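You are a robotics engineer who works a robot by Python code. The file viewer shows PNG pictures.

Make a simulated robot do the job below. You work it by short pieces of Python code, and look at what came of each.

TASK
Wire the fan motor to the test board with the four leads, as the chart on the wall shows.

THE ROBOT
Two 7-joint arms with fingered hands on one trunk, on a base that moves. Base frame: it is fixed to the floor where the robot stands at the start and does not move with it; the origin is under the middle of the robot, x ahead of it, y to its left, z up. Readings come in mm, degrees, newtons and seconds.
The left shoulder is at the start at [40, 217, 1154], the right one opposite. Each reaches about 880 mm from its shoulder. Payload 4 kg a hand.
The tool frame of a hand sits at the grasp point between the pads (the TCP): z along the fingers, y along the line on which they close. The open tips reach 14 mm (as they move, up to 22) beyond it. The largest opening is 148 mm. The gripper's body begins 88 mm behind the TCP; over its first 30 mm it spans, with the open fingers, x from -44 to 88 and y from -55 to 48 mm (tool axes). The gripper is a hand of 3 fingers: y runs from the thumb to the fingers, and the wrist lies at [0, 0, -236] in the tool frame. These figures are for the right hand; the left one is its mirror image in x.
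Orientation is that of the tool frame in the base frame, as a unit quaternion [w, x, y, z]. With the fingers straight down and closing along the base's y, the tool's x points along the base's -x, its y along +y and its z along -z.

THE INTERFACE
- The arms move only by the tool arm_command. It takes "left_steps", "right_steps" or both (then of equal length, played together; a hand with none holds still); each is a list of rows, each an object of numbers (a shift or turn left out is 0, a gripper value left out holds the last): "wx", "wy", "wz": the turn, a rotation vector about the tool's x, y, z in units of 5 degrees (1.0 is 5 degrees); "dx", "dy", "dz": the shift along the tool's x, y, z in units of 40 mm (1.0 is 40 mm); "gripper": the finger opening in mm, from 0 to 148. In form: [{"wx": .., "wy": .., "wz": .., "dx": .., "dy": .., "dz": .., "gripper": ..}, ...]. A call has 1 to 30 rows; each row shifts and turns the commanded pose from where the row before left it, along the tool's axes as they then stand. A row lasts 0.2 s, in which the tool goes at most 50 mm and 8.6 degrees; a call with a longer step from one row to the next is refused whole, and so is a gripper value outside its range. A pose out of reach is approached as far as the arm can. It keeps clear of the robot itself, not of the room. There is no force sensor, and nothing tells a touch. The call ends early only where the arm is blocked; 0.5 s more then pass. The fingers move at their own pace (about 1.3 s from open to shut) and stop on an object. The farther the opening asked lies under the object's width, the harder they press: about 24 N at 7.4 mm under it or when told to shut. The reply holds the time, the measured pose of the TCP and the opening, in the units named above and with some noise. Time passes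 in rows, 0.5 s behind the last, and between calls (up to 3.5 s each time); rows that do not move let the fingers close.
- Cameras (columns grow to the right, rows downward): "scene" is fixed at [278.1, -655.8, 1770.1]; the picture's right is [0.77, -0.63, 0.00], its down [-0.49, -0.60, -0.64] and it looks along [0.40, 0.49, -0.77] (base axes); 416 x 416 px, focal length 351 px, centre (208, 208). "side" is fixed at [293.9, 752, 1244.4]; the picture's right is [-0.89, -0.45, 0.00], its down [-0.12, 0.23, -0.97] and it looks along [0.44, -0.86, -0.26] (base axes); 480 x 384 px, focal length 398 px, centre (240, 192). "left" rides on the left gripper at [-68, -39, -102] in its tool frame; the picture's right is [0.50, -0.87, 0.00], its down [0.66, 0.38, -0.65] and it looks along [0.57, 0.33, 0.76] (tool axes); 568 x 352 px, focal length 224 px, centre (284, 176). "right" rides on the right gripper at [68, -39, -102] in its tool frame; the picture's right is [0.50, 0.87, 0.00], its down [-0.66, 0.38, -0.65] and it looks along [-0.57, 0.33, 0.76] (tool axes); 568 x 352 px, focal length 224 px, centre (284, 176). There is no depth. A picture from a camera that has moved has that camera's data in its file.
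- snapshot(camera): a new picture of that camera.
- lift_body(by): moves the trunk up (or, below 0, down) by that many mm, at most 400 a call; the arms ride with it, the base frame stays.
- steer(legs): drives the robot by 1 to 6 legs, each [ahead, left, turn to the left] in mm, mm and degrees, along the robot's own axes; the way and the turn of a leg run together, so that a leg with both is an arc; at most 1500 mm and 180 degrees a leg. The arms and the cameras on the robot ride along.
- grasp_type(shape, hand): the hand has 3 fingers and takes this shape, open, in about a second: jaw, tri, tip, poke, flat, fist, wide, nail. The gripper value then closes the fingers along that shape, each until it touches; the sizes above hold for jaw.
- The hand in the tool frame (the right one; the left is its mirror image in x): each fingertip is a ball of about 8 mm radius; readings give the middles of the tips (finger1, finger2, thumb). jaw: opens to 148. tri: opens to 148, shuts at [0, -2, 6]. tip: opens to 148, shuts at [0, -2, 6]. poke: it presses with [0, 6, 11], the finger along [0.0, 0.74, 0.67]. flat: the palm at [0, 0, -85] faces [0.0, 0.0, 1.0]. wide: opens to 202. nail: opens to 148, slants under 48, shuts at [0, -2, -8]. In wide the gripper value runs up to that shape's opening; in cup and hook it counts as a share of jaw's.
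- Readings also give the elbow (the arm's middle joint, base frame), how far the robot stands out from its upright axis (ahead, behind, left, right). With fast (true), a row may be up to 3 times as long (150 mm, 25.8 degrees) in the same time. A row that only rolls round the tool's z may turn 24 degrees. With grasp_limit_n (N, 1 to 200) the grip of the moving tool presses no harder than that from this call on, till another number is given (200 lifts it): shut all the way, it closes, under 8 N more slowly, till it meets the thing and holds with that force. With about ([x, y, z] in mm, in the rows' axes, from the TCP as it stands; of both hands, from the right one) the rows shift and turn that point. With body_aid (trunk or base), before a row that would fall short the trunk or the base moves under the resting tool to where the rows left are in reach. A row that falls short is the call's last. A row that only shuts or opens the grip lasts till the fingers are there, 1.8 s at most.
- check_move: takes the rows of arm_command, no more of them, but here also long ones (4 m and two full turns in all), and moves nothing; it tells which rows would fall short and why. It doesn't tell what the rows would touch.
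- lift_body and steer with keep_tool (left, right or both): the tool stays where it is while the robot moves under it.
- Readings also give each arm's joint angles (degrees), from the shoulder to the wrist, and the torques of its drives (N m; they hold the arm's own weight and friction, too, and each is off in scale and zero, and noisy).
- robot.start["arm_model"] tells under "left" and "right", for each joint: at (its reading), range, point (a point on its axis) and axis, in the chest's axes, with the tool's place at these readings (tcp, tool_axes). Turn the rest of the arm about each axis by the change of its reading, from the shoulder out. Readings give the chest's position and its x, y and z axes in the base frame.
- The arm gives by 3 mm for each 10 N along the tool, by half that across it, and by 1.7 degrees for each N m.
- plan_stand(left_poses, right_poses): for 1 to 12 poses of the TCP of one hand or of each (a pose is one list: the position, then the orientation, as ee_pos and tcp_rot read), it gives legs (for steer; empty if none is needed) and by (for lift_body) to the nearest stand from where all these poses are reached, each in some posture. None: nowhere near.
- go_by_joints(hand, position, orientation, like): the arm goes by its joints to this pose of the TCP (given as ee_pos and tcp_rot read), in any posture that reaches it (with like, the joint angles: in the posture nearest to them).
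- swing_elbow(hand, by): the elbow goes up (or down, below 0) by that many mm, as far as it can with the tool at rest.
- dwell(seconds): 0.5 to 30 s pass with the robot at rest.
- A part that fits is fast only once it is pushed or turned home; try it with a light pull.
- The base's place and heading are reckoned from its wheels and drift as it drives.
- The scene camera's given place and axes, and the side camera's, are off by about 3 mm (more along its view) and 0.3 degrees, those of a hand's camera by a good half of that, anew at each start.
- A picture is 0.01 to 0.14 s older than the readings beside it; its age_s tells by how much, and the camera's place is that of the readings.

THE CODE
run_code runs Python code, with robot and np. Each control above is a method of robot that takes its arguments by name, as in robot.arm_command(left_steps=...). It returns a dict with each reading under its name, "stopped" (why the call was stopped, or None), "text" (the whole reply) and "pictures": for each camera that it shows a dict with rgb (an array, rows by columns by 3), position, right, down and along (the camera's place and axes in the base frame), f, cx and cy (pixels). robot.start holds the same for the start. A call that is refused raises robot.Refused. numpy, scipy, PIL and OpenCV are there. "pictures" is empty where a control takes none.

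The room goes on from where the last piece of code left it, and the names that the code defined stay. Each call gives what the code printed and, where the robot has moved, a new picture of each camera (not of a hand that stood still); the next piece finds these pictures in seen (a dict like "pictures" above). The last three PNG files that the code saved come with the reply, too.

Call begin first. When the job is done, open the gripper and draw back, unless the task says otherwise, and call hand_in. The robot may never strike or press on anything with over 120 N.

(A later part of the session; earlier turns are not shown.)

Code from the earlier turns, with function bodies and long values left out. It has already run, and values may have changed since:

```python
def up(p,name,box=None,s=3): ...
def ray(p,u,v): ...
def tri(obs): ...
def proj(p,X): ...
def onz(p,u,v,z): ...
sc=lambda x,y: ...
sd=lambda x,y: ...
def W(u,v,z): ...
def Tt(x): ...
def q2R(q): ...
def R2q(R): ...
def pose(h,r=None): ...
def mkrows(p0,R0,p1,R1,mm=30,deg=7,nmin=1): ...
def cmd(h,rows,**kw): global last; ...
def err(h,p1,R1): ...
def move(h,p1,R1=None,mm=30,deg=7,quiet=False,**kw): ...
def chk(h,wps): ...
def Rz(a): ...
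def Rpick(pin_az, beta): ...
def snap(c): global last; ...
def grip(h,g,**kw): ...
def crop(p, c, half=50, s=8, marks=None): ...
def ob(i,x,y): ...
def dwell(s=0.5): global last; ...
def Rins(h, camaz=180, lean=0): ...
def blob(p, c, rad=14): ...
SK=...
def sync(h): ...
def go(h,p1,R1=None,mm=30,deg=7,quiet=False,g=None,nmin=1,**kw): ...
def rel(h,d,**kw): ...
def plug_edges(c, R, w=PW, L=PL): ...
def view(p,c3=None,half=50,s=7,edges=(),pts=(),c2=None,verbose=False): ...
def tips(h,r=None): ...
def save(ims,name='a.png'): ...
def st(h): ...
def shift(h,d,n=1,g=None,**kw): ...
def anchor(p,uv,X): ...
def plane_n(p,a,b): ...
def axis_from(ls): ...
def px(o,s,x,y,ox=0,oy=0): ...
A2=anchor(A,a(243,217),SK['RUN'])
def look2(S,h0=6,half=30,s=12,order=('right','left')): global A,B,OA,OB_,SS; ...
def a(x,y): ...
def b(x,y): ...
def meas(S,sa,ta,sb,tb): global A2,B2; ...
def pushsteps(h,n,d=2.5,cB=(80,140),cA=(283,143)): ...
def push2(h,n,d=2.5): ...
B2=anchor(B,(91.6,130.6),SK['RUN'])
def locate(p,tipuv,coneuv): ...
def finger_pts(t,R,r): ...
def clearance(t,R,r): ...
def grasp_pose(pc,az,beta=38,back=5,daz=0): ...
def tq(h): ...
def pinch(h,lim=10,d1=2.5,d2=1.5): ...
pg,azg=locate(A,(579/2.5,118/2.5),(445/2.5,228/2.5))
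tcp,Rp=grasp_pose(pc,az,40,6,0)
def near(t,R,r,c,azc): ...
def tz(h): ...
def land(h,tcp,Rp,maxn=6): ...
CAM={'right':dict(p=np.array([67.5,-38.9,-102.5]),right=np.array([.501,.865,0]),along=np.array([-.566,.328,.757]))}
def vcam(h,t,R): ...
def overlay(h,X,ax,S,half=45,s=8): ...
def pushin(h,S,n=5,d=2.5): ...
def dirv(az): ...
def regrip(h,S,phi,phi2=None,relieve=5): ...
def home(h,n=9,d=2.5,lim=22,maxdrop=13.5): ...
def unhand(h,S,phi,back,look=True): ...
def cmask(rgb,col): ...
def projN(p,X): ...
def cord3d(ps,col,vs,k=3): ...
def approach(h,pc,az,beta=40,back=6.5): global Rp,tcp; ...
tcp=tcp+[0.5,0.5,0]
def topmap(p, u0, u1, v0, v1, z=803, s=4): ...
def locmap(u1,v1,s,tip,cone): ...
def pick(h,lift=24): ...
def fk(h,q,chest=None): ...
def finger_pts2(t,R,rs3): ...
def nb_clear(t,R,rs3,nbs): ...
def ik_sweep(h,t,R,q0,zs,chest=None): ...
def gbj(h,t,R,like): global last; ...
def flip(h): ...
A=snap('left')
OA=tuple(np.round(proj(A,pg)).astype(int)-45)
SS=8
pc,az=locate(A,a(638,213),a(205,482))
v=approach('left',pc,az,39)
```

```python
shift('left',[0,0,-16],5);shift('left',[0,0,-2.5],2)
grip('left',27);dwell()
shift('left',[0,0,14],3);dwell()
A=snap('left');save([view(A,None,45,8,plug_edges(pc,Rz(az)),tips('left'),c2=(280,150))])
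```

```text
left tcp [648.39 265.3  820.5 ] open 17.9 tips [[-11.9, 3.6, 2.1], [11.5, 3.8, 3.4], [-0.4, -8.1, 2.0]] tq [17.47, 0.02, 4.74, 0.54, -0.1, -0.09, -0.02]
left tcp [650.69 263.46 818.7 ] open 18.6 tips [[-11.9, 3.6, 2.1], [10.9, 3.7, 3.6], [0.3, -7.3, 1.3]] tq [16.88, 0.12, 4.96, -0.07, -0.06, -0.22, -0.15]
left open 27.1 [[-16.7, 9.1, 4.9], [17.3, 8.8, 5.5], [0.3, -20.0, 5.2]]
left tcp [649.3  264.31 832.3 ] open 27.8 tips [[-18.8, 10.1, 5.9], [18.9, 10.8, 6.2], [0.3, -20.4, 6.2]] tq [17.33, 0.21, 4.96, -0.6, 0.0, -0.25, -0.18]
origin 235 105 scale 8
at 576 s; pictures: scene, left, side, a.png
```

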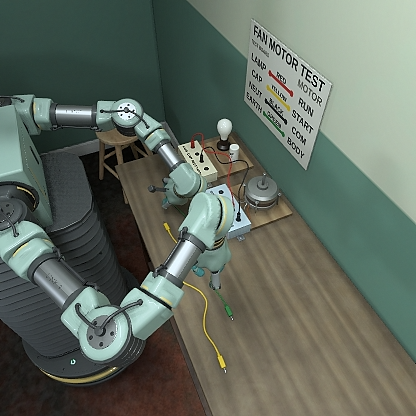

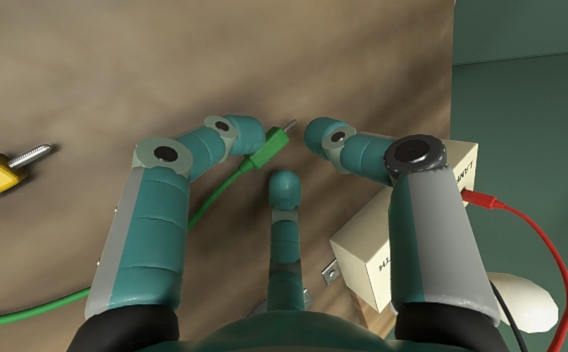

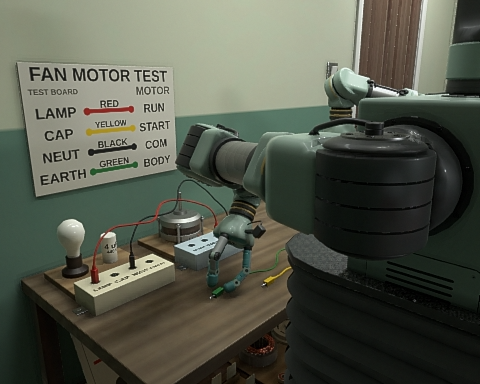

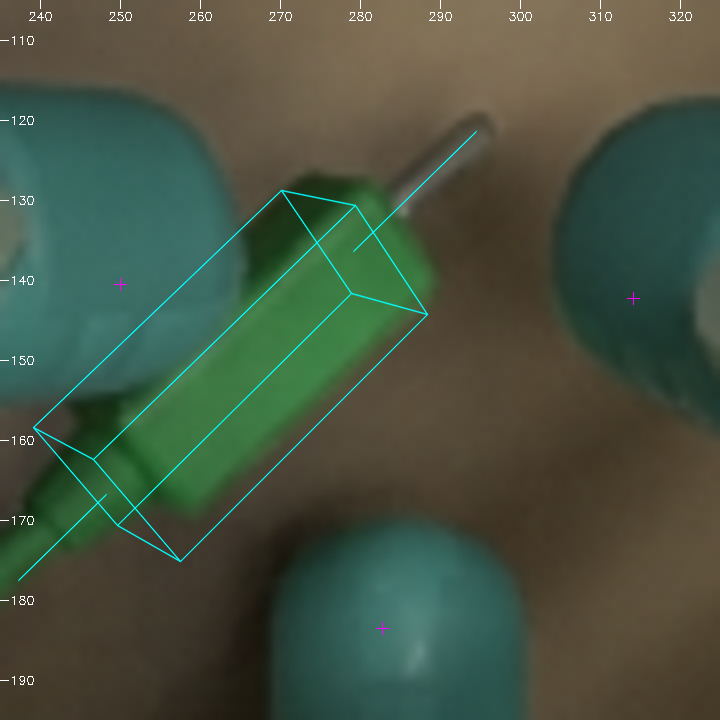

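```python
def pick(h,lift=24):
    ims=[]
    land(h,tcp,Rp)
    ims.append(view(snap(h),None,60,4,(),(),c2=(284,150)))
    cmd(h,[{'gripper':0}],grasp_limit_n=3);dwell(1);st(h);tz(h)
    shift(h,[0,0,-3],2);tz(h)
    shift(h,[0,0,-2],2);tz(h)
    cmd(h,[{'gripper':0}],grasp_limit_n=10);dwell();st(h);tz(h)
    ims.append(view(snap(h),None,60,4,(),(),c2=(284,150)))
    shift(h,[0,0,14],5);dwell()
    shift(h,[0,0,lift-14],3);dwell(2);st(h);tz(h)
    ims.append(view(snap(h),None,60,4,(),(),c2=(284,150)))
    save(ims)
pc=pc+dirv(az)*2;tcp,Rp=grasp_pose(pc,az-1,39,6.5)
pick('left')
```

```text
left at [648.99 266.82 824.4 ] err [ 0.55 -0.76 -0.45] [ 0.08 -0.06  0.1 ]
17.26
left tcp [649.2  266.47 821.2 ] open 27.5 tips [[-18.8, 10.1, 5.9], [18.9, 10.8, 6.2], [0.3, -20.4, 6.2]] tq [17.08, 0.16, 4.91, -0.5, -0.1, -0.15, -0.11]
left tcp [649.23 265.64 819.6 ] open 27.7 tips [[-17.5, 9.2, 6.1], [19.0, 9.8, 5.9], [0.3, -20.4, 6.2]] tq [15.76, -0.35, 4.69, -0.34, -0.13, 0.09, -0.16]
contact
   tips z [809.11 808.83 827.55] sep 36.5
origin 224 90 scale 4
left tcp [649.34 265.99 820.  ] open 4.6 tips [[-12.5, 5.6, 6.3], [12.8, 6.8, 6.7], [0.1, -6.9, 5.4]] tq [17.11, -0.08, 4.81, -0.18, 0.0, -0.11, -0.11]
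   tips z [811.62 810.47 820.13] sep 25.3
left tcp [648.56 266.18 818.  ] open 4.9 tips [[-12.5, 5.6, 6.3], [13.1, 6.4, 6.6], [0.1, -6.9, 5.4]] tq [14.99, 0.31, 4.11, -0.51, 0.04, 0.31, -0.1]
   tips z [809.57 808.86 818.15] sep 25.6
left tcp [650.4  264.83 818.9 ] open 4.9 tips [[-11.8, 4.6, 6.0], [13.1, 6.4, 6.6], [-0.4, -5.8, 6.5]] tq [13.19, -0.14, 3.19, 0.16, -0.09, 0.83, -0.18]
   tips z [811.35 809.73 817.51] sep 25.0
left tcp [650.4  264.83 818.8 ] open 4.3 tips [[-11.5, 4.6, 5.9], [12.2, 6.0, 5.8], [0.0, -7.7, 5.8]] tq [13.53, 0.18, 4.07, -0.18, -0.18, 0.88, -0.08]
   tips z [811.31 810.53 819.17] sep 23.7
origin 224 90 scale 4
left tcp [650.37 266.39 828.2 ] open 5.4 tips [[-11.1, 4.4, 4.9], [12.2, 6.0, 5.8], [0.3, -3.9, 4.8]] tq [17.73, 0.61, 4.41, 0.33, 0.05, -0.01, -0.01]
left tcp [649.46 265.92 839.1 ] open 4.4 tips [[-11.1, 4.4, 4.9], [11.9, 6.2, 5.3], [0.3, -3.9, 4.8]] tq [16.98, 0.51, 4.73, -0.49, -0.07, -0.21, -0.14]
left tcp [649.46 265.92 839.  ] open 5.5 tips [[-11.1, 4.4, 4.9], [11.9, 6.2, 5.3], [0.3, -3.9, 4.8]] tq [17.84, 0.45, 4.82, -0.51, -0.08, -0.12, -0.15]
   tips z [832.44 830.97 837.71] sep 23.1
origin 224 90 scale 4
at 588 s; pictures: scene, left, side, a.png
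```

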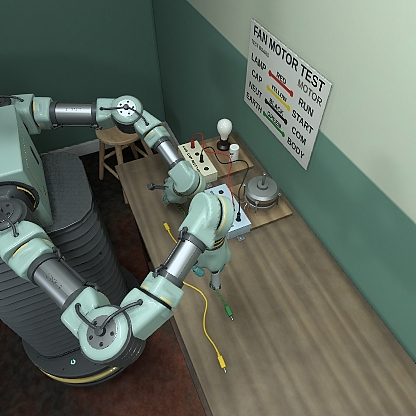

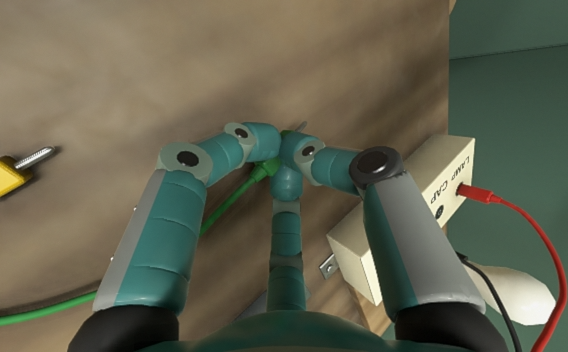

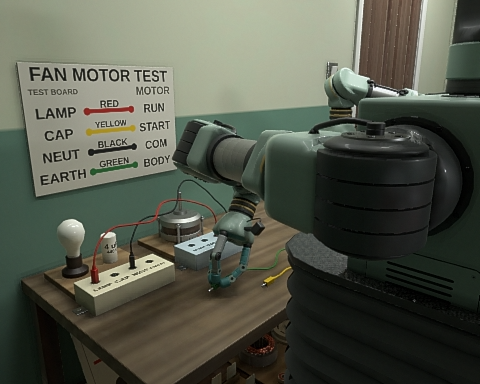

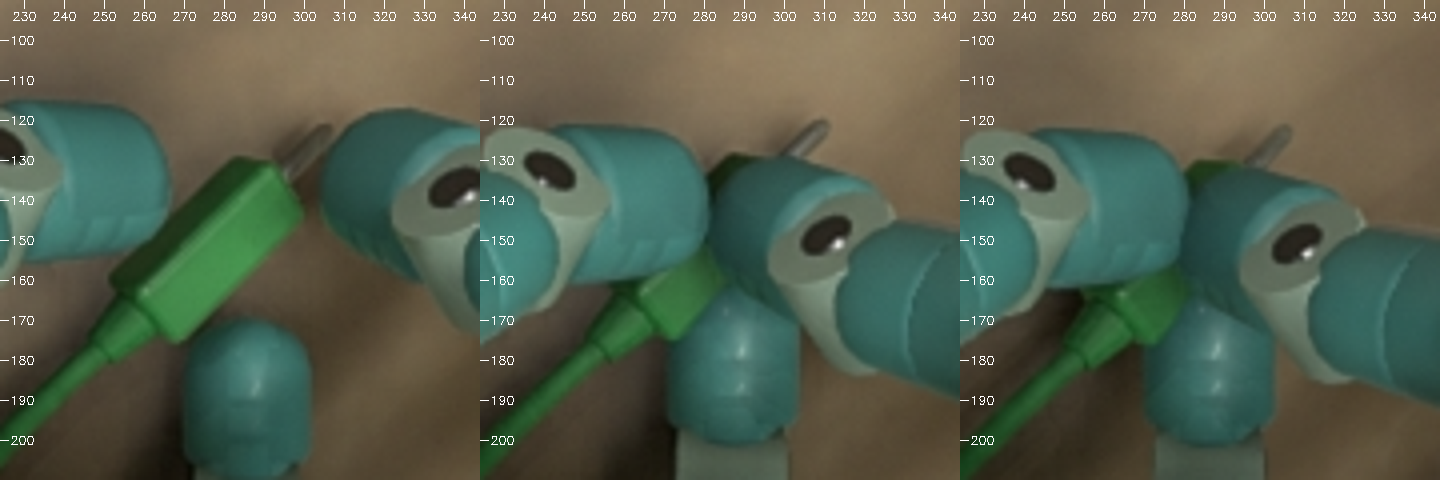

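```python
S=SK['EARTH'];Rh=Rpick(150,-45);tipT=np.array([0,-17,33.])
move('left',[680,295,870],Rpick(105,22),mm=8,deg=4);st('left')
move('left',[730,320,895],Rpick(125,-10),mm=8,deg=4);st('left')
move('left',S+[-40,0,25]-Rh@tipT,Rh,mm=8,deg=4);st('left')
move('left',S+[-22,0,10]-Rh@tipT,Rh,mm=6,deg=4);st('left')
to=S+[-150,-129,50];Ro=Rins('right',298)
print(proj(vcam('right',to,Ro),S),proj(vcam('right',to,Ro),S+[-22,0,50]),vcam('right',to,Ro)['position'],vcam('left',*pose('left'))['position'])
chk('right',[([620,60,960],Rins('right',270)),(to,Ro)])
dwell();A=snap('left');B=snap('right');up(np.vstack([A['rgb'],B['rgb']]),'a.png',None,2)
```

```text
left at [680.81 294.46 871.4 ] err [-0.81  0.54 -1.4 ] [0.03 0.25 0.21]
left tcp [680.81 294.46 871.4 ] open 5.6 tips [[-11.1, 4.4, 4.9], [12.1, 6.1, 5.0], [0.3, -3.9, 4.8]] tq [19.01, 0.9, 5.68, 1.09, 0.07, -0.06, -0.02]
left at [729.08 322.76 893.  ] err [ 0.92 -2.76  2.  ] [ 0.01 -0.29  0.08]
left tcp [729.08 322.76 893.  ] open 5.3 tips [[-11.1, 4.4, 4.9], [12.1, 6.1, 5.0], [0.3, -3.9, 4.8]] tq [17.93, 0.75, 7.72, 1.55, -0.12, 0.47, -0.08]
left at [768.41 327.8  903.9 ] err [-0.81  1.56  0.26] [ 0.05  0.02 -0.23]
left tcp [768.41 327.8  903.9 ] open 5.3 tips [[-11.1, 4.4, 4.9], [12.1, 6.1, 5.0], [0.3, -3.9, 4.8]] tq [15.17, 2.64, 7.99, 3.01, -0.54, 0.47, 0.0]
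left at [784.02 329.26 890.1 ] err [ 1.59  0.1  -0.94] [ 0.05  0.02 -0.23]
left tcp [784.02 329.26 890.1 ] open 5.3 tips [[-11.1, 4.4, 4.9], [12.1, 6.1, 5.0], [0.3, -3.9, 4.8]] tq [15.0, 2.12, 7.41, 2.88, -0.48, 0.55, -0.08]
[ 61.51 166.7 ] [ 45.84 220.49] [703.92 125.88 996.3 ] [663.7  320.34 935.05]
every row is in reach
right fingertips at the last pose, as now bent (base frame): [[676.0, -15.0, 887.0], [689.0, 25.0, 886.0], [717.0, -6.0, 886.0]]
at 596 s; pictures: scene, left, side, a.png
```

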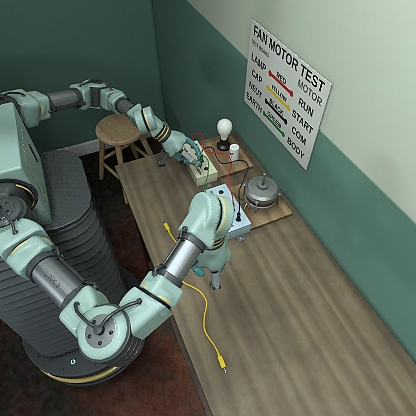

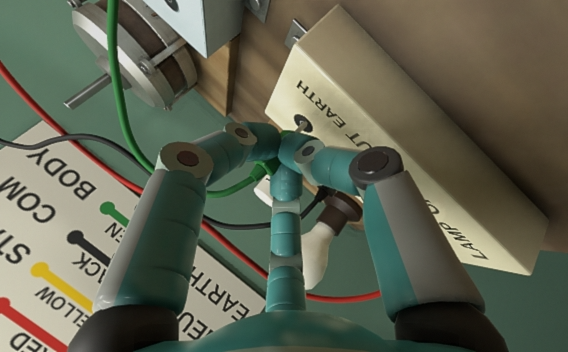

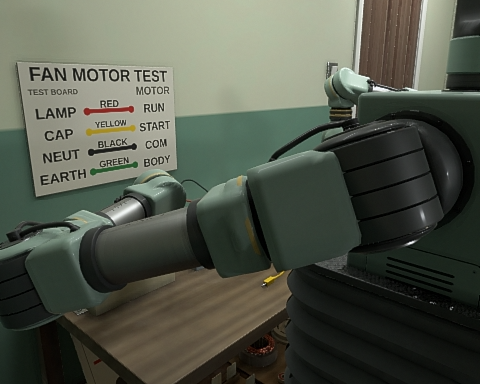

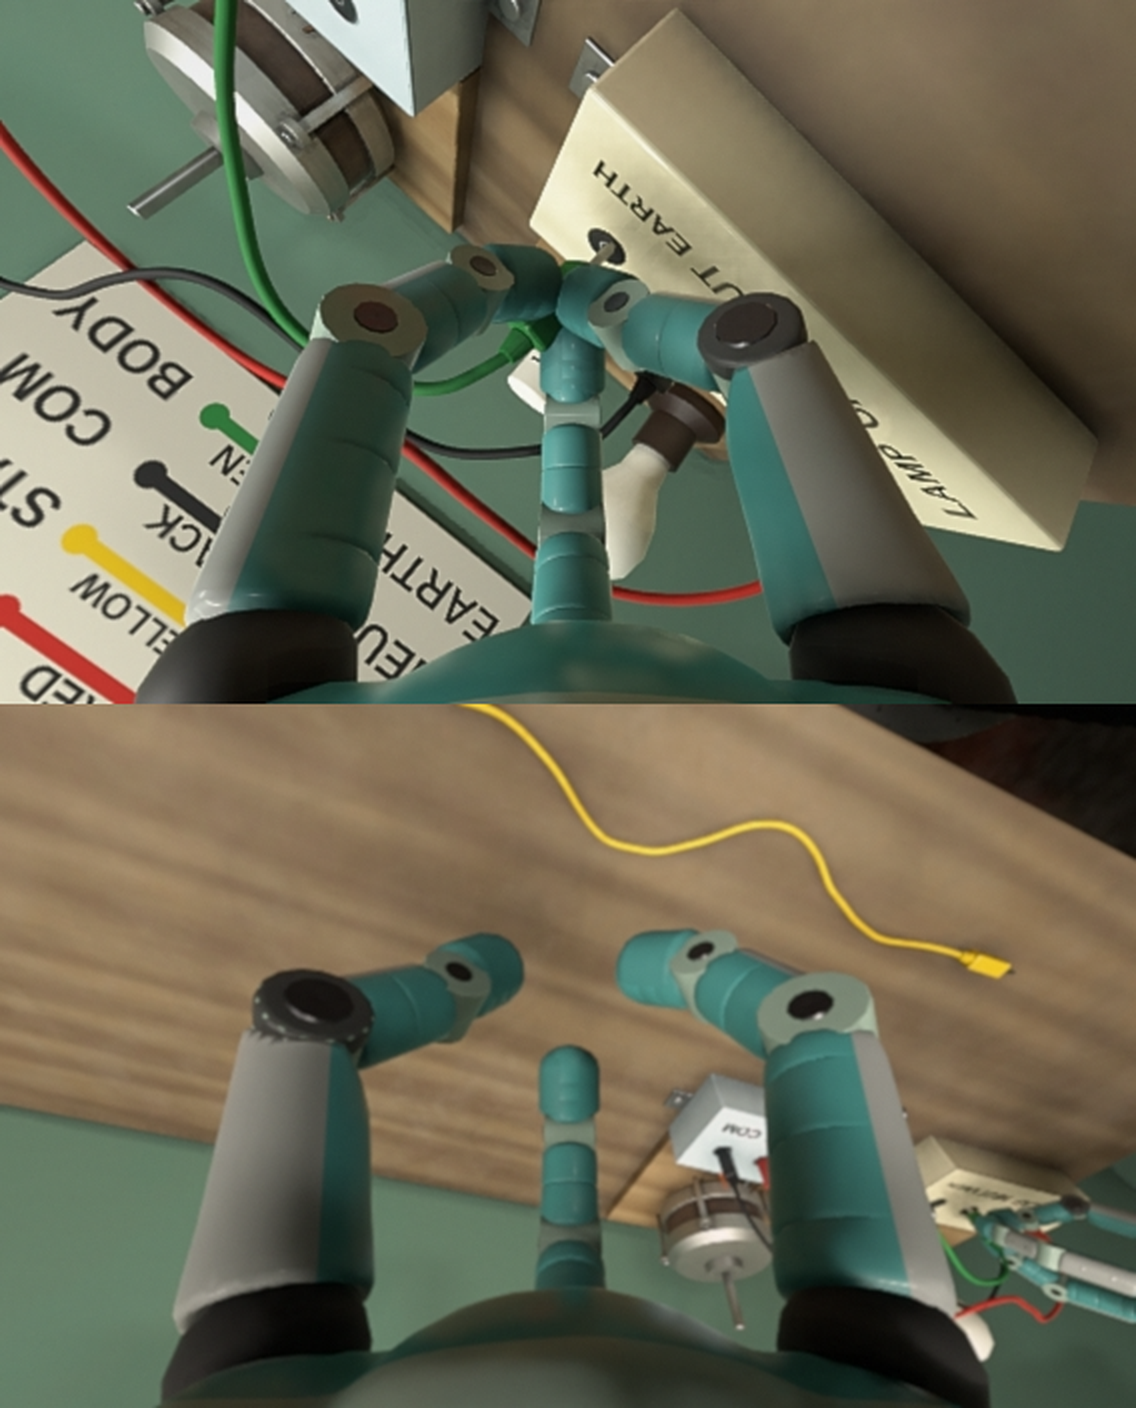

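```python
move('right',[620,60,960],Rins('right',270),deg=8);dwell();B=snap('right');up(B,'b.png',None,2)
move('right',to,Ro,mm=15)
shift('left',[6,0,2],2)
look2(S+[-10,0,0],20,45,8,('left','right'))
```

```text
right at [618.57  59.82 956.7 ] err [1.43 0.18 3.3 ] [ 0.14 -0.18  0.31]
right at [666.56 193.21 894.5 ] err [ 0.84  1.49 -0.7 ] [ 0.21  0.27 -0.18]
left tcp [791.13 330.57 892.8 ] open 5.3 tips [[-11.1, 4.4, 4.9], [12.1, 6.1, 5.0], [0.3, -3.9, 4.8]] tq [16.74, 1.44, 7.67, 2.7, -0.28, 0.38, -0.01]
origin 252 86 scale 8
origin 14 142 scale 8
at 604 s; pictures: scene, right, left, side, b.png, a.png
```

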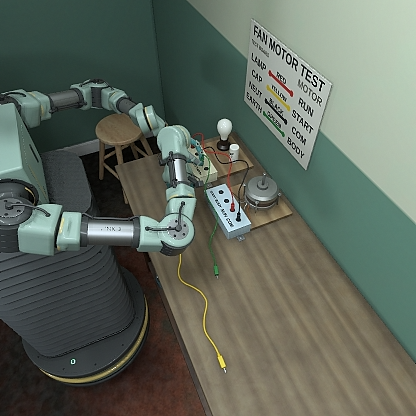

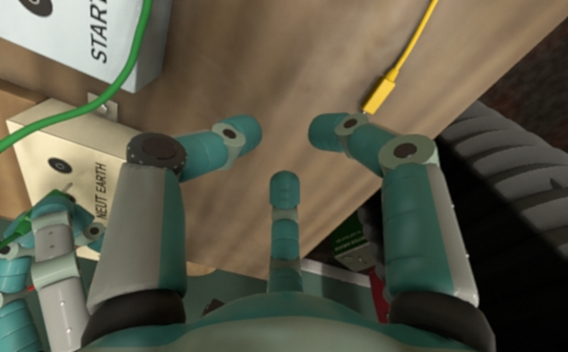

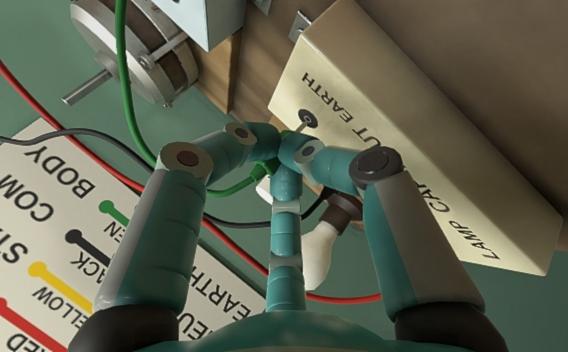

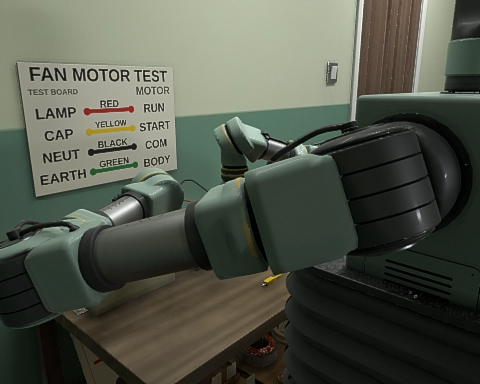

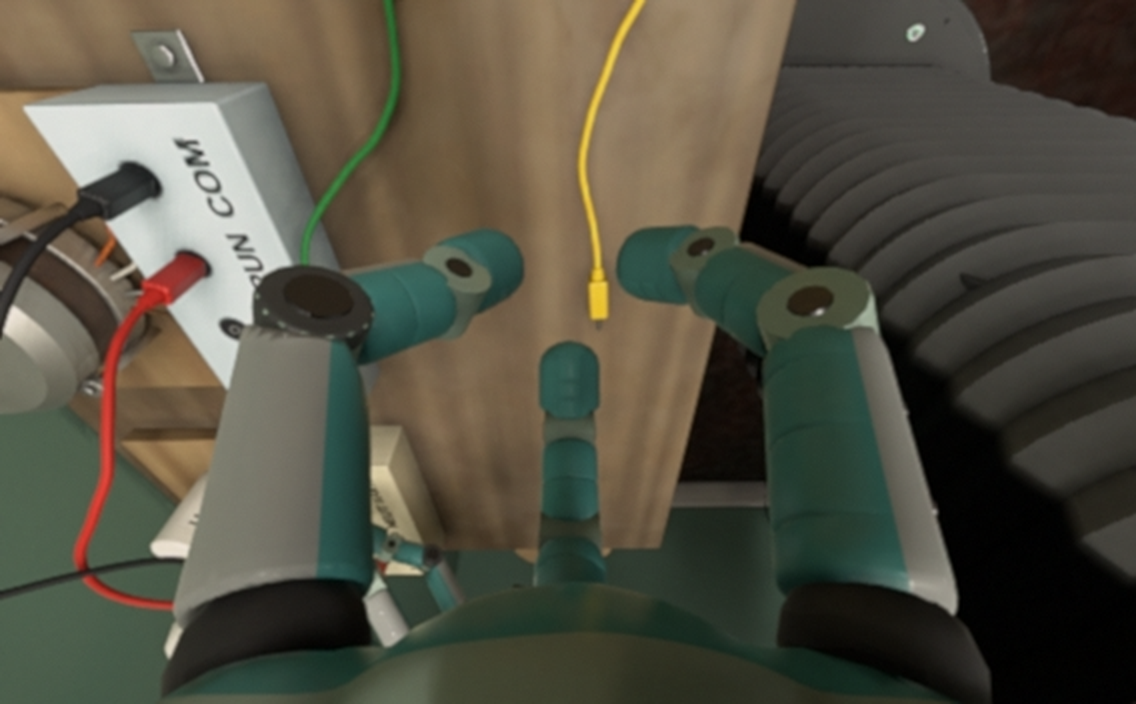

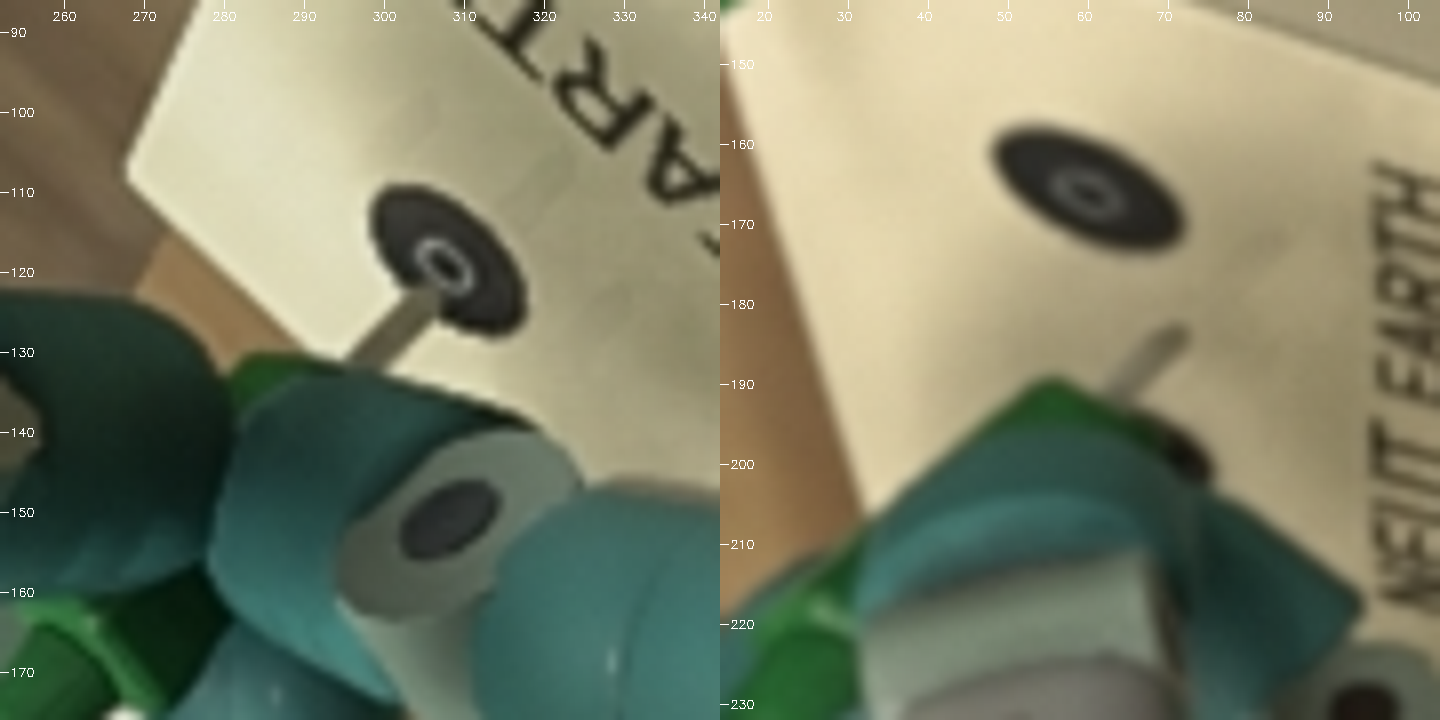

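```python
d=meas(S,(445,266),(436,290),(1087,194),(1185,327))
print(A2['position']-A['position'],B2['position']-B['position'])
ax,e=axis_from([(A,a(436,290),(254.5,181)),(B,b(1040,382),b(790,590)),(B,b(1185,327),b(1112,402))]);print(ax,e)
def camavg(p,h):
    t,R=p['pose'];q=dict(p);q['position']=(p['position']+t+R@CAM[h]['p'])/2;return q
def setrange(h,X,suv):
    global RNG,TIPUV
    Aa=anchor(camavg(A,h),suv,S);RNG=np.linalg.norm(X-Aa['position']);TIPUV=proj(Aa,X)
    t,R=A['pose'];tt=CAM[h]['p']+R.T@(X-Aa['position'])
    print('range',RNG,'pix',TIPUV,'tool tip',tt,'axis',R.T@ax);return tt
tipT=setrange('left',S+d,a(445,266))
move('right',[630,110,930],Ro,mm=20)
Rh=Rpick(178,-45)
move('left',S+[-25,0,16]-Rh@tipT,Rh,mm=5,deg=4)
move('left',S+[0,0,12]-Rh@tipT,Rh,mm=5,deg=4)
def look1(h,S,half=30,s=12):
    global A,OA,SS,B
    dwell(0.7);A=snap(h);SS=s;cA=(proj(A,S)+TIPUV)/2;OA=(int(round(cA[0]))-half,int(round(cA[1]))-half)
    B=snap('left' if h=='right' else 'right')
    save([view(A,None,half,s,c2=cA),view(B,S+[0,0,8],half,s)])
def meas1(h,S,suv,tuv=None):
    Aa=anchor(camavg(A,h),a(*suv),S);o,dd=ray(Aa,*(a(*tuv) if tuv else TIPUV));X=o+dd*RNG;print('tip-socket',X-S,'tip pixel in crop',(TIPUV-OA)*SS);return X-S
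look1('left',S)
```

```text
tip-socket [-16.73   0.4   12.6 ] [0.1, 0.1]
[-0.49 -0.16 -0.78] [-1.95  1.07 -0.09]
[ 0.01 -0.   -1.  ] [ 0.   -0.04  0.03]
range 153.21755627177035 pix [306.57 122.07] tool tip [  0.78 -16.74  32.86] axis [ 0.01 -0.71  0.71]
right at [631.74 110.41 930.3 ] err [-1.74 -0.41 -0.3 ] [-0.02  0.16  0.39]
left at [781.38 322.47 894.3 ] err [-0.4   0.84  0.57] [-0.32  0.09  0.18]
left at [806.32 322.96 889.1 ] err [-0.33  0.35  1.77] [0.28 0.27 0.18]
origin 282 86 scale 12
origin 24 161 scale 12
at 610 s; pictures: scene, right, left, side, a.png
```

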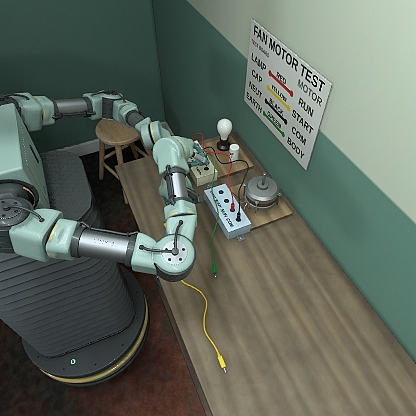

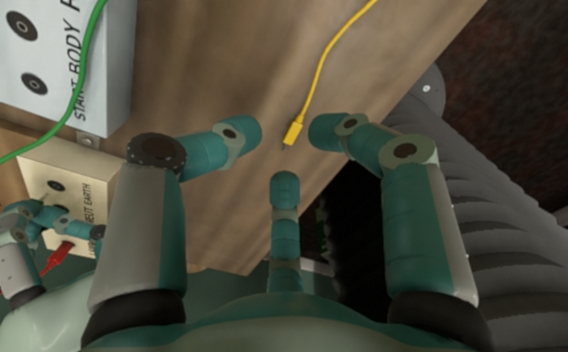

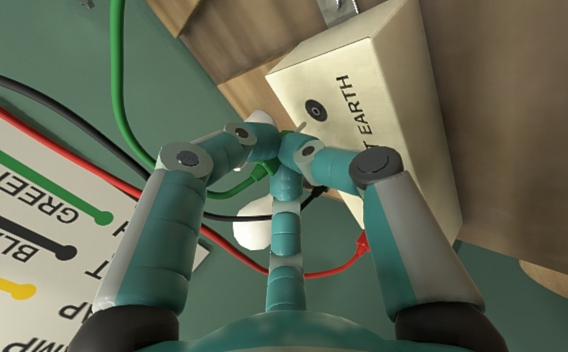

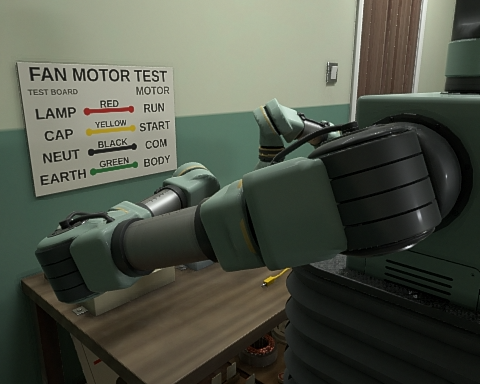

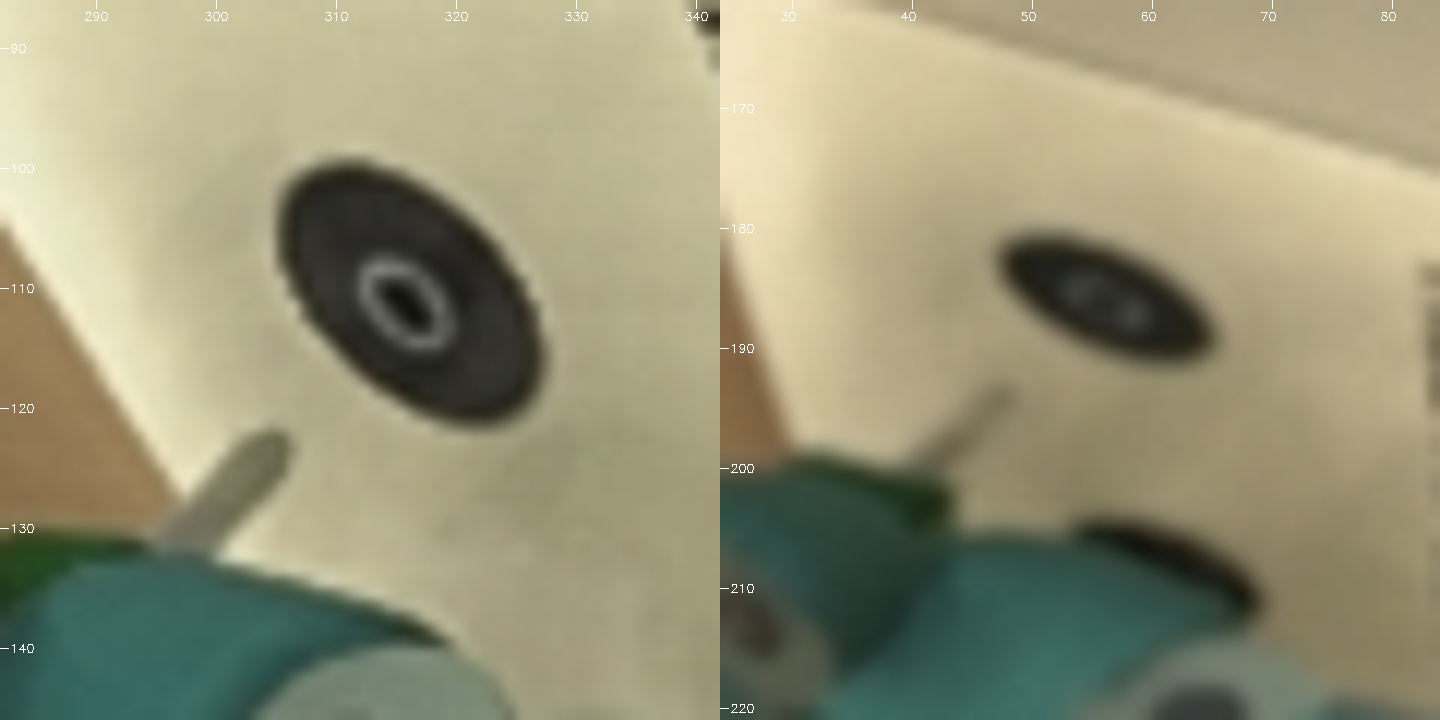

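```python
d1=meas1('left',S,(404,304),(285,432))
OB_=(24,161);d2=meas(S,(404,304),(285,432),(1107,298),(1012,388))
d=(d1+d2)/2;TIPUV=np.array(a(285,432))
shift('left',[-d[0],-d[1],-d[2]+4],4)
look1('left',S)
```

```text
tip-socket [ 0.17 -0.1  11.15] tip pixel in crop [294.8 432.8]
tip-socket [-0.69 -0.56 12.09] [0.3, 0.3]
left tcp [805.5  323.25 883.3 ] open 5.4 tips [[-11.1, 4.4, 4.9], [12.1, 6.1, 5.0], [0.3, -3.9, 4.8]] tq [16.93, 1.19, 7.34, 2.96, -0.65, 0.12, 0.01]
origin 278 90 scale 12
origin 23 161 scale 12
at 612 s; pictures: scene, left, side, a.png
```

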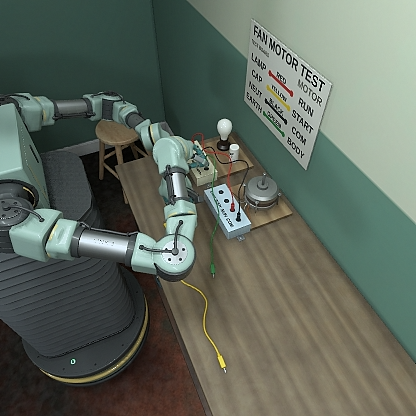

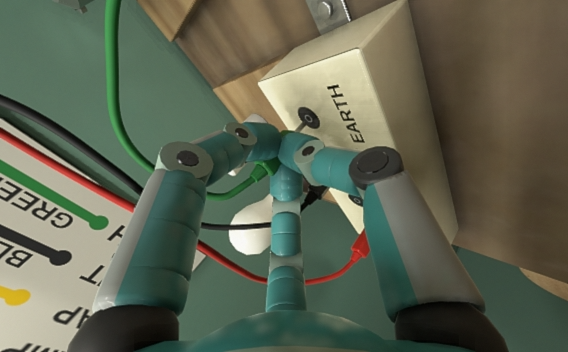

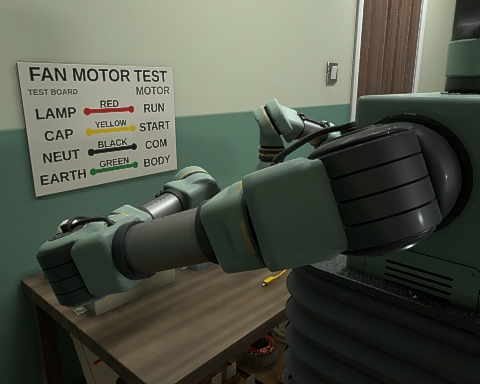

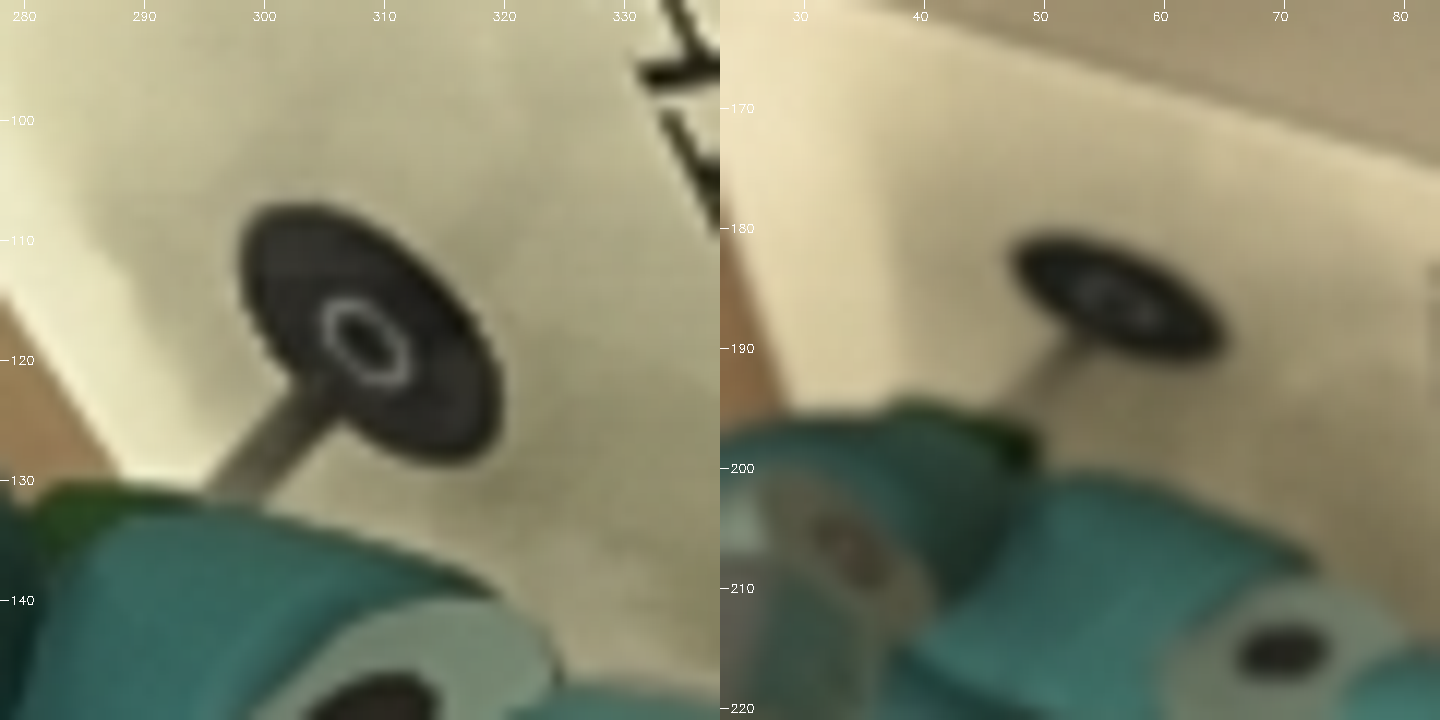

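```python
d1=meas1('left',S,(366,342))
print(d1)
```

```text
tip-socket [-0.52 -0.06  3.67] tip pixel in crop [333. 384.]
[-0.52 -0.06  3.67]
at 612 s; pictures: none, as the robot has not moved
```

```python
OB_=(23,161)
d2=meas(S,(366,342),(333,384),(1117,297),(1085,335))
d=(d1+d2)/2
print(d)
shift('left',[-d[0],-d[1],-1],1); shift('left',[0,0,-d[2]-1.5],3)
look1('left',S);st('left')
```

```text
tip-socket [-0.85 -0.18  4.5 ] [0.5, 0.5]
[-0.68 -0.12  4.09]
left tcp [805.71 322.89 882.  ] open 5.4 tips [[-11.1, 4.4, 4.9], [12.1, 6.1, 5.0], [0.3, -3.9, 4.8]] tq [16.56, 0.99, 7.44, 3.14, -0.54, 0.06, -0.03]
left tcp [806.22 323.66 876.5 ] open 5.4 tips [[-11.1, 4.4, 4.9], [12.1, 6.1, 5.0], [0.3, -3.9, 4.8]] tq [16.68, 0.69, 6.72, 2.84, -0.58, 0.24, -0.16]
origin 275 93 scale 12
origin 24 161 scale 12
left tcp [806.51 323.74 876.5 ] open 5.4 tips [[-11.1, 4.4, 4.9], [12.1, 6.1, 5.0], [0.3, -3.9, 4.8]] tq [16.82, 0.55, 6.65, 3.04, -0.51, 0.12, -0.1]
at 614 s; pictures: scene, left, side, a.png
```

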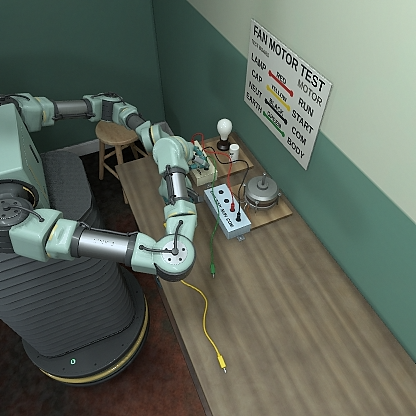

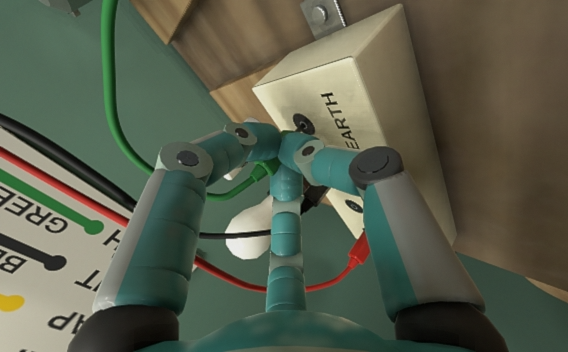

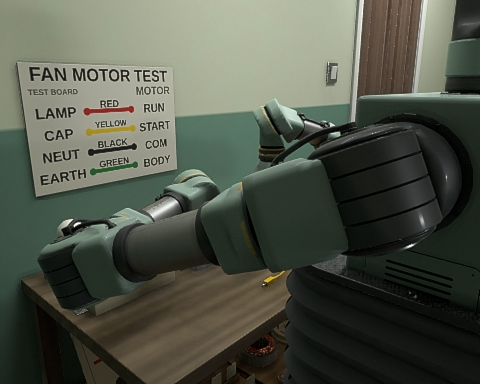

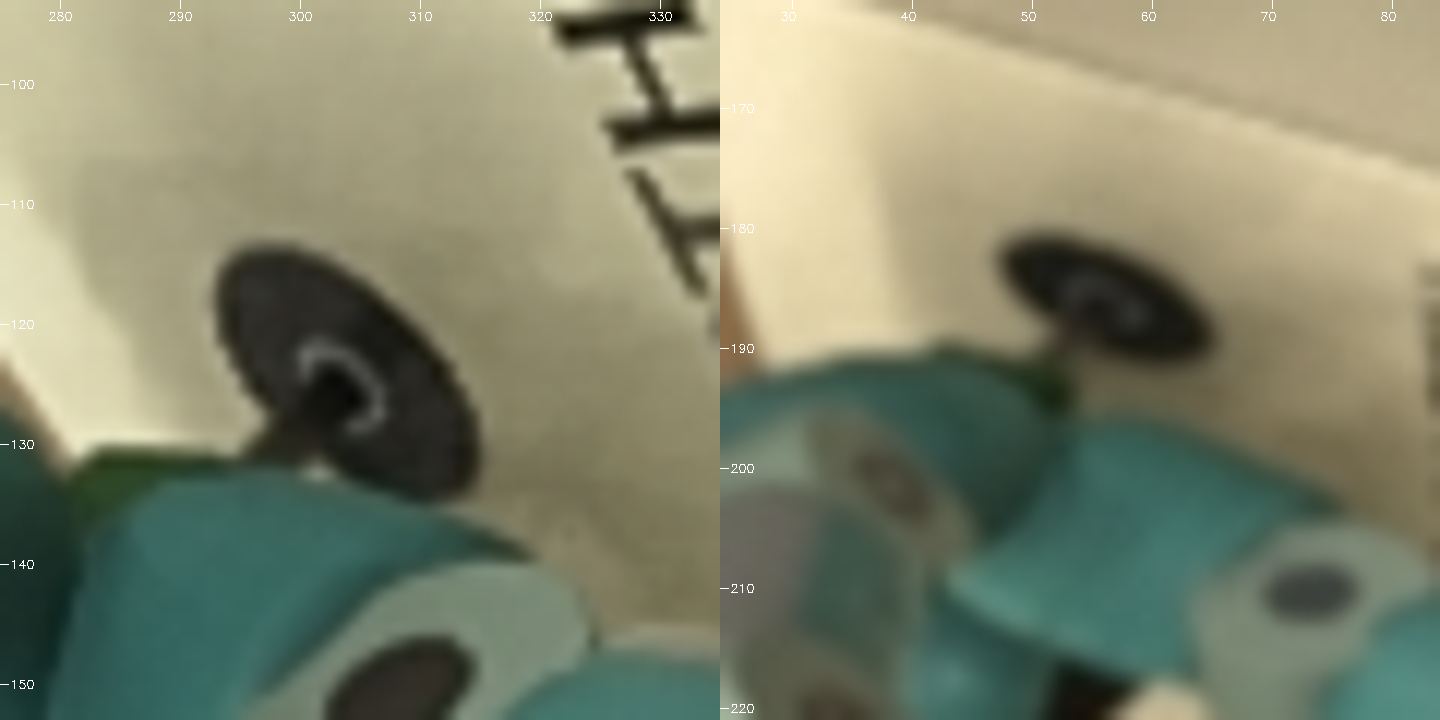

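```python
pushin('left',S,5);st('left')
```

```text
left tcp [806.89 322.4  875.5 ] open 5.7 tips [[-11.1, 4.4, 4.9], [12.1, 6.1, 5.0], [0.3, -3.9, 4.8]] tq [15.27, 0.68, 5.97, 2.58, -0.33, 0.31, -0.08]
left tcp [806.74 323.29 874.1 ] open 5.5 tips [[-11.1, 4.4, 4.9], [12.1, 6.1, 5.0], [0.3, -3.9, 4.8]] tq [14.07, 2.08, 5.59, 2.74, -0.15, 0.08, -0.07]
origin 244 105 scale 6
origin 6 157 scale 6
left tcp [807.63 324.9  870.8 ] open 5.5 tips [[-11.1, 4.4, 4.9], [12.1, 6.1, 5.0], [0.3, -3.9, 4.8]] tq [14.08, 0.58, 5.82, 2.05, -0.09, 0.19, -0.12]
left tcp [806.01 324.02 869.7 ] open 5.5 tips [[-11.1, 4.4, 4.9], [12.1, 6.1, 5.0], [0.3, -3.9, 4.8]] tq [13.4, 1.15, 4.63, 1.51, 0.17, 0.36, -0.03]
origin 244 105 scale 6
origin 6 157 scale 6
left tcp [805.71 323.62 870.  ] open 5.8 tips [[-10.8, 6.4, 4.7], [12.1, 6.1, 5.0], [0.3, -3.9, 4.8]] tq [11.57, 1.27, 3.75, 1.42, 0.42, 0.35, -0.05]
origin 244 105 scale 6
origin 5 158 scale 6
left tcp [805.71 323.62 870.  ] open 5.8 tips [[-10.8, 6.4, 4.7], [12.1, 6.1, 5.0], [0.3, -3.9, 4.8]] tq [11.57, 1.27, 3.75, 1.42, 0.42, 0.35, -0.05]
at 618 s; pictures: scene, left, side, a.png
```

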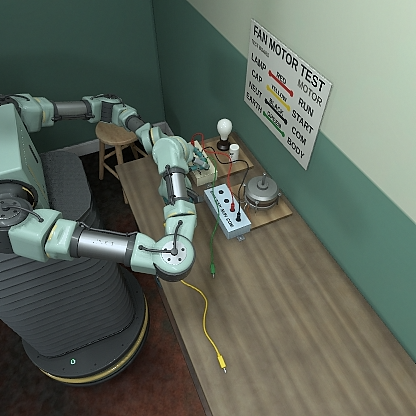

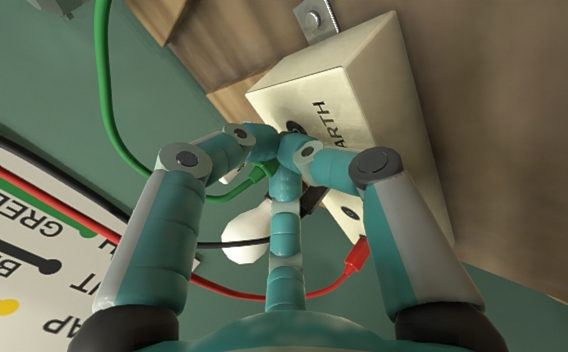

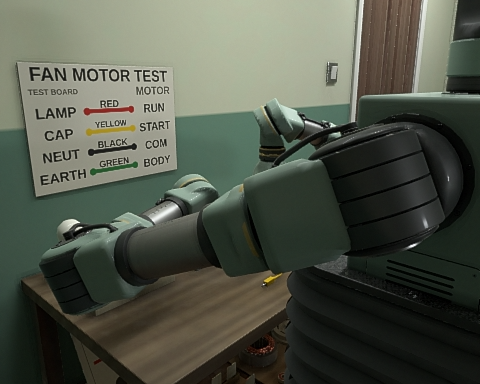

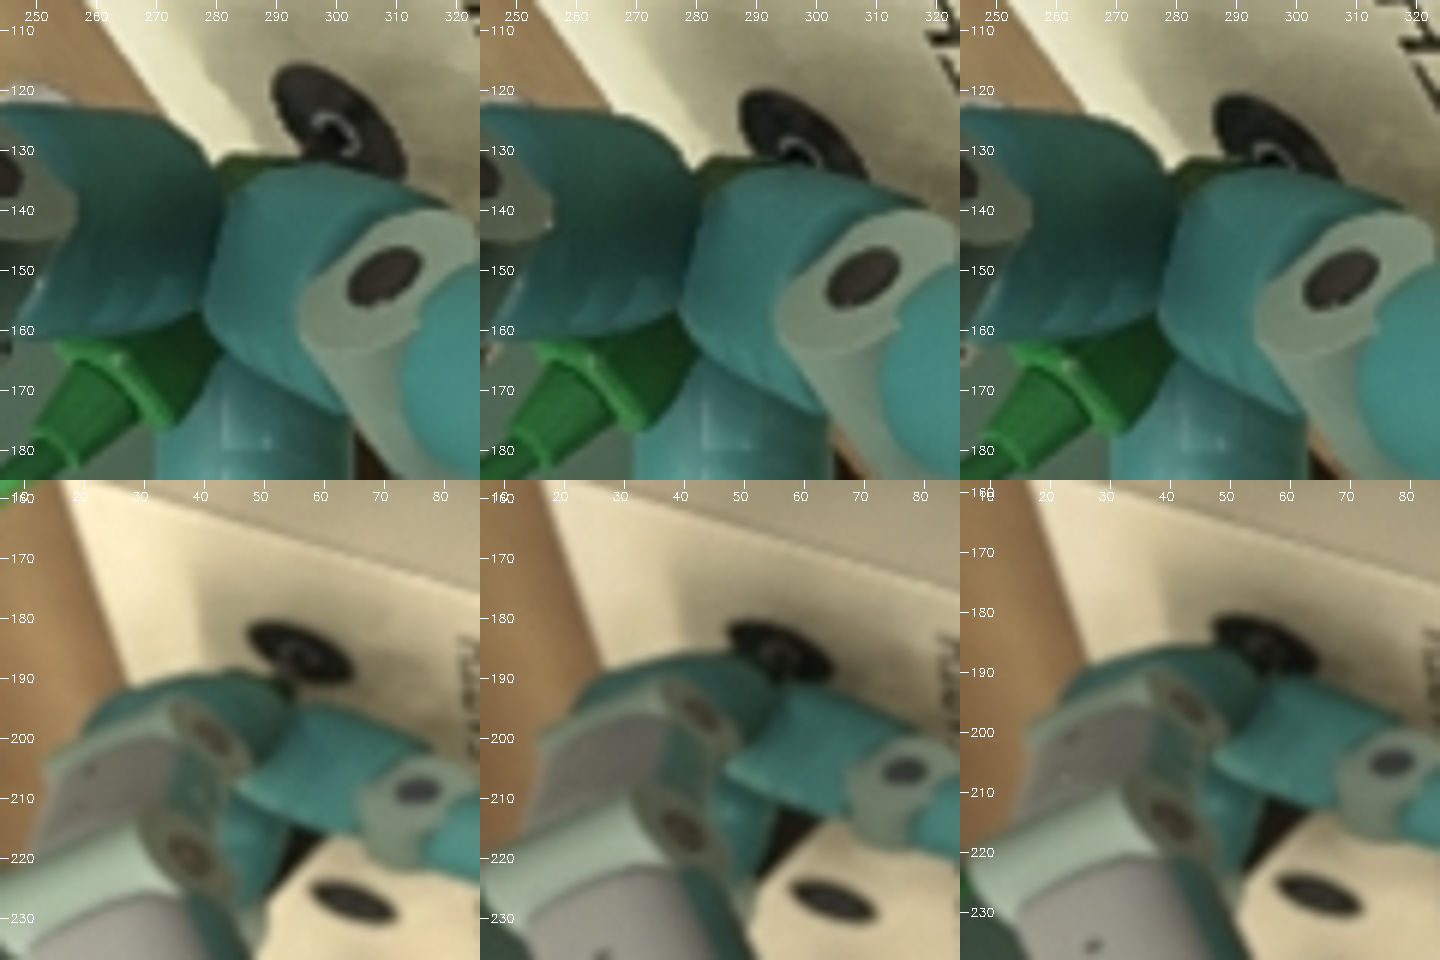

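```python
regrip('left',S,178)
```

```text
left tcp [807.44 323.39 868.5 ] open 5.8 tips [[-11.5, 4.8, 5.8], [12.1, 6.1, 5.0], [0.3, -3.9, 4.8]] tq [15.93, 1.04, 6.28, 3.1, -0.22, 0.19, -0.02]
left open 14.4 [[-12.5, 8.3, 5.7], [13.8, 7.8, 6.4], [-1.0, -13.8, 5.3]]
left tcp [804.49 323.89 876.  ] open 14.8 tips [[-12.4, 7.0, 5.7], [13.4, 7.1, 6.0], [-0.3, -14.6, 6.1]] tq [17.16, 1.05, 6.82, 3.67, -0.62, 0.08, -0.06]
left open 32.1 [[-20.7, 12.2, 5.5], [21.5, 12.2, 5.8], [0.0, -22.6, 5.6]]
left at [811.63 322.93 890.9 ] err [ 1.77  0.91 -3.1 ] [-0.27 -0.24 -0.18]
left at [817.33 324.46 880.5 ] err [-1.93 -0.69  1.3 ] [ 0.14  0.18 -0.18]
left at [813.26 325.58 876.  ] err [ 2.14 -1.81  0.8 ] [-0.14 -0.18  0.23]
origin 239 100 scale 8
at 627 s; pictures: scene, left, side, b.png, a.png
```

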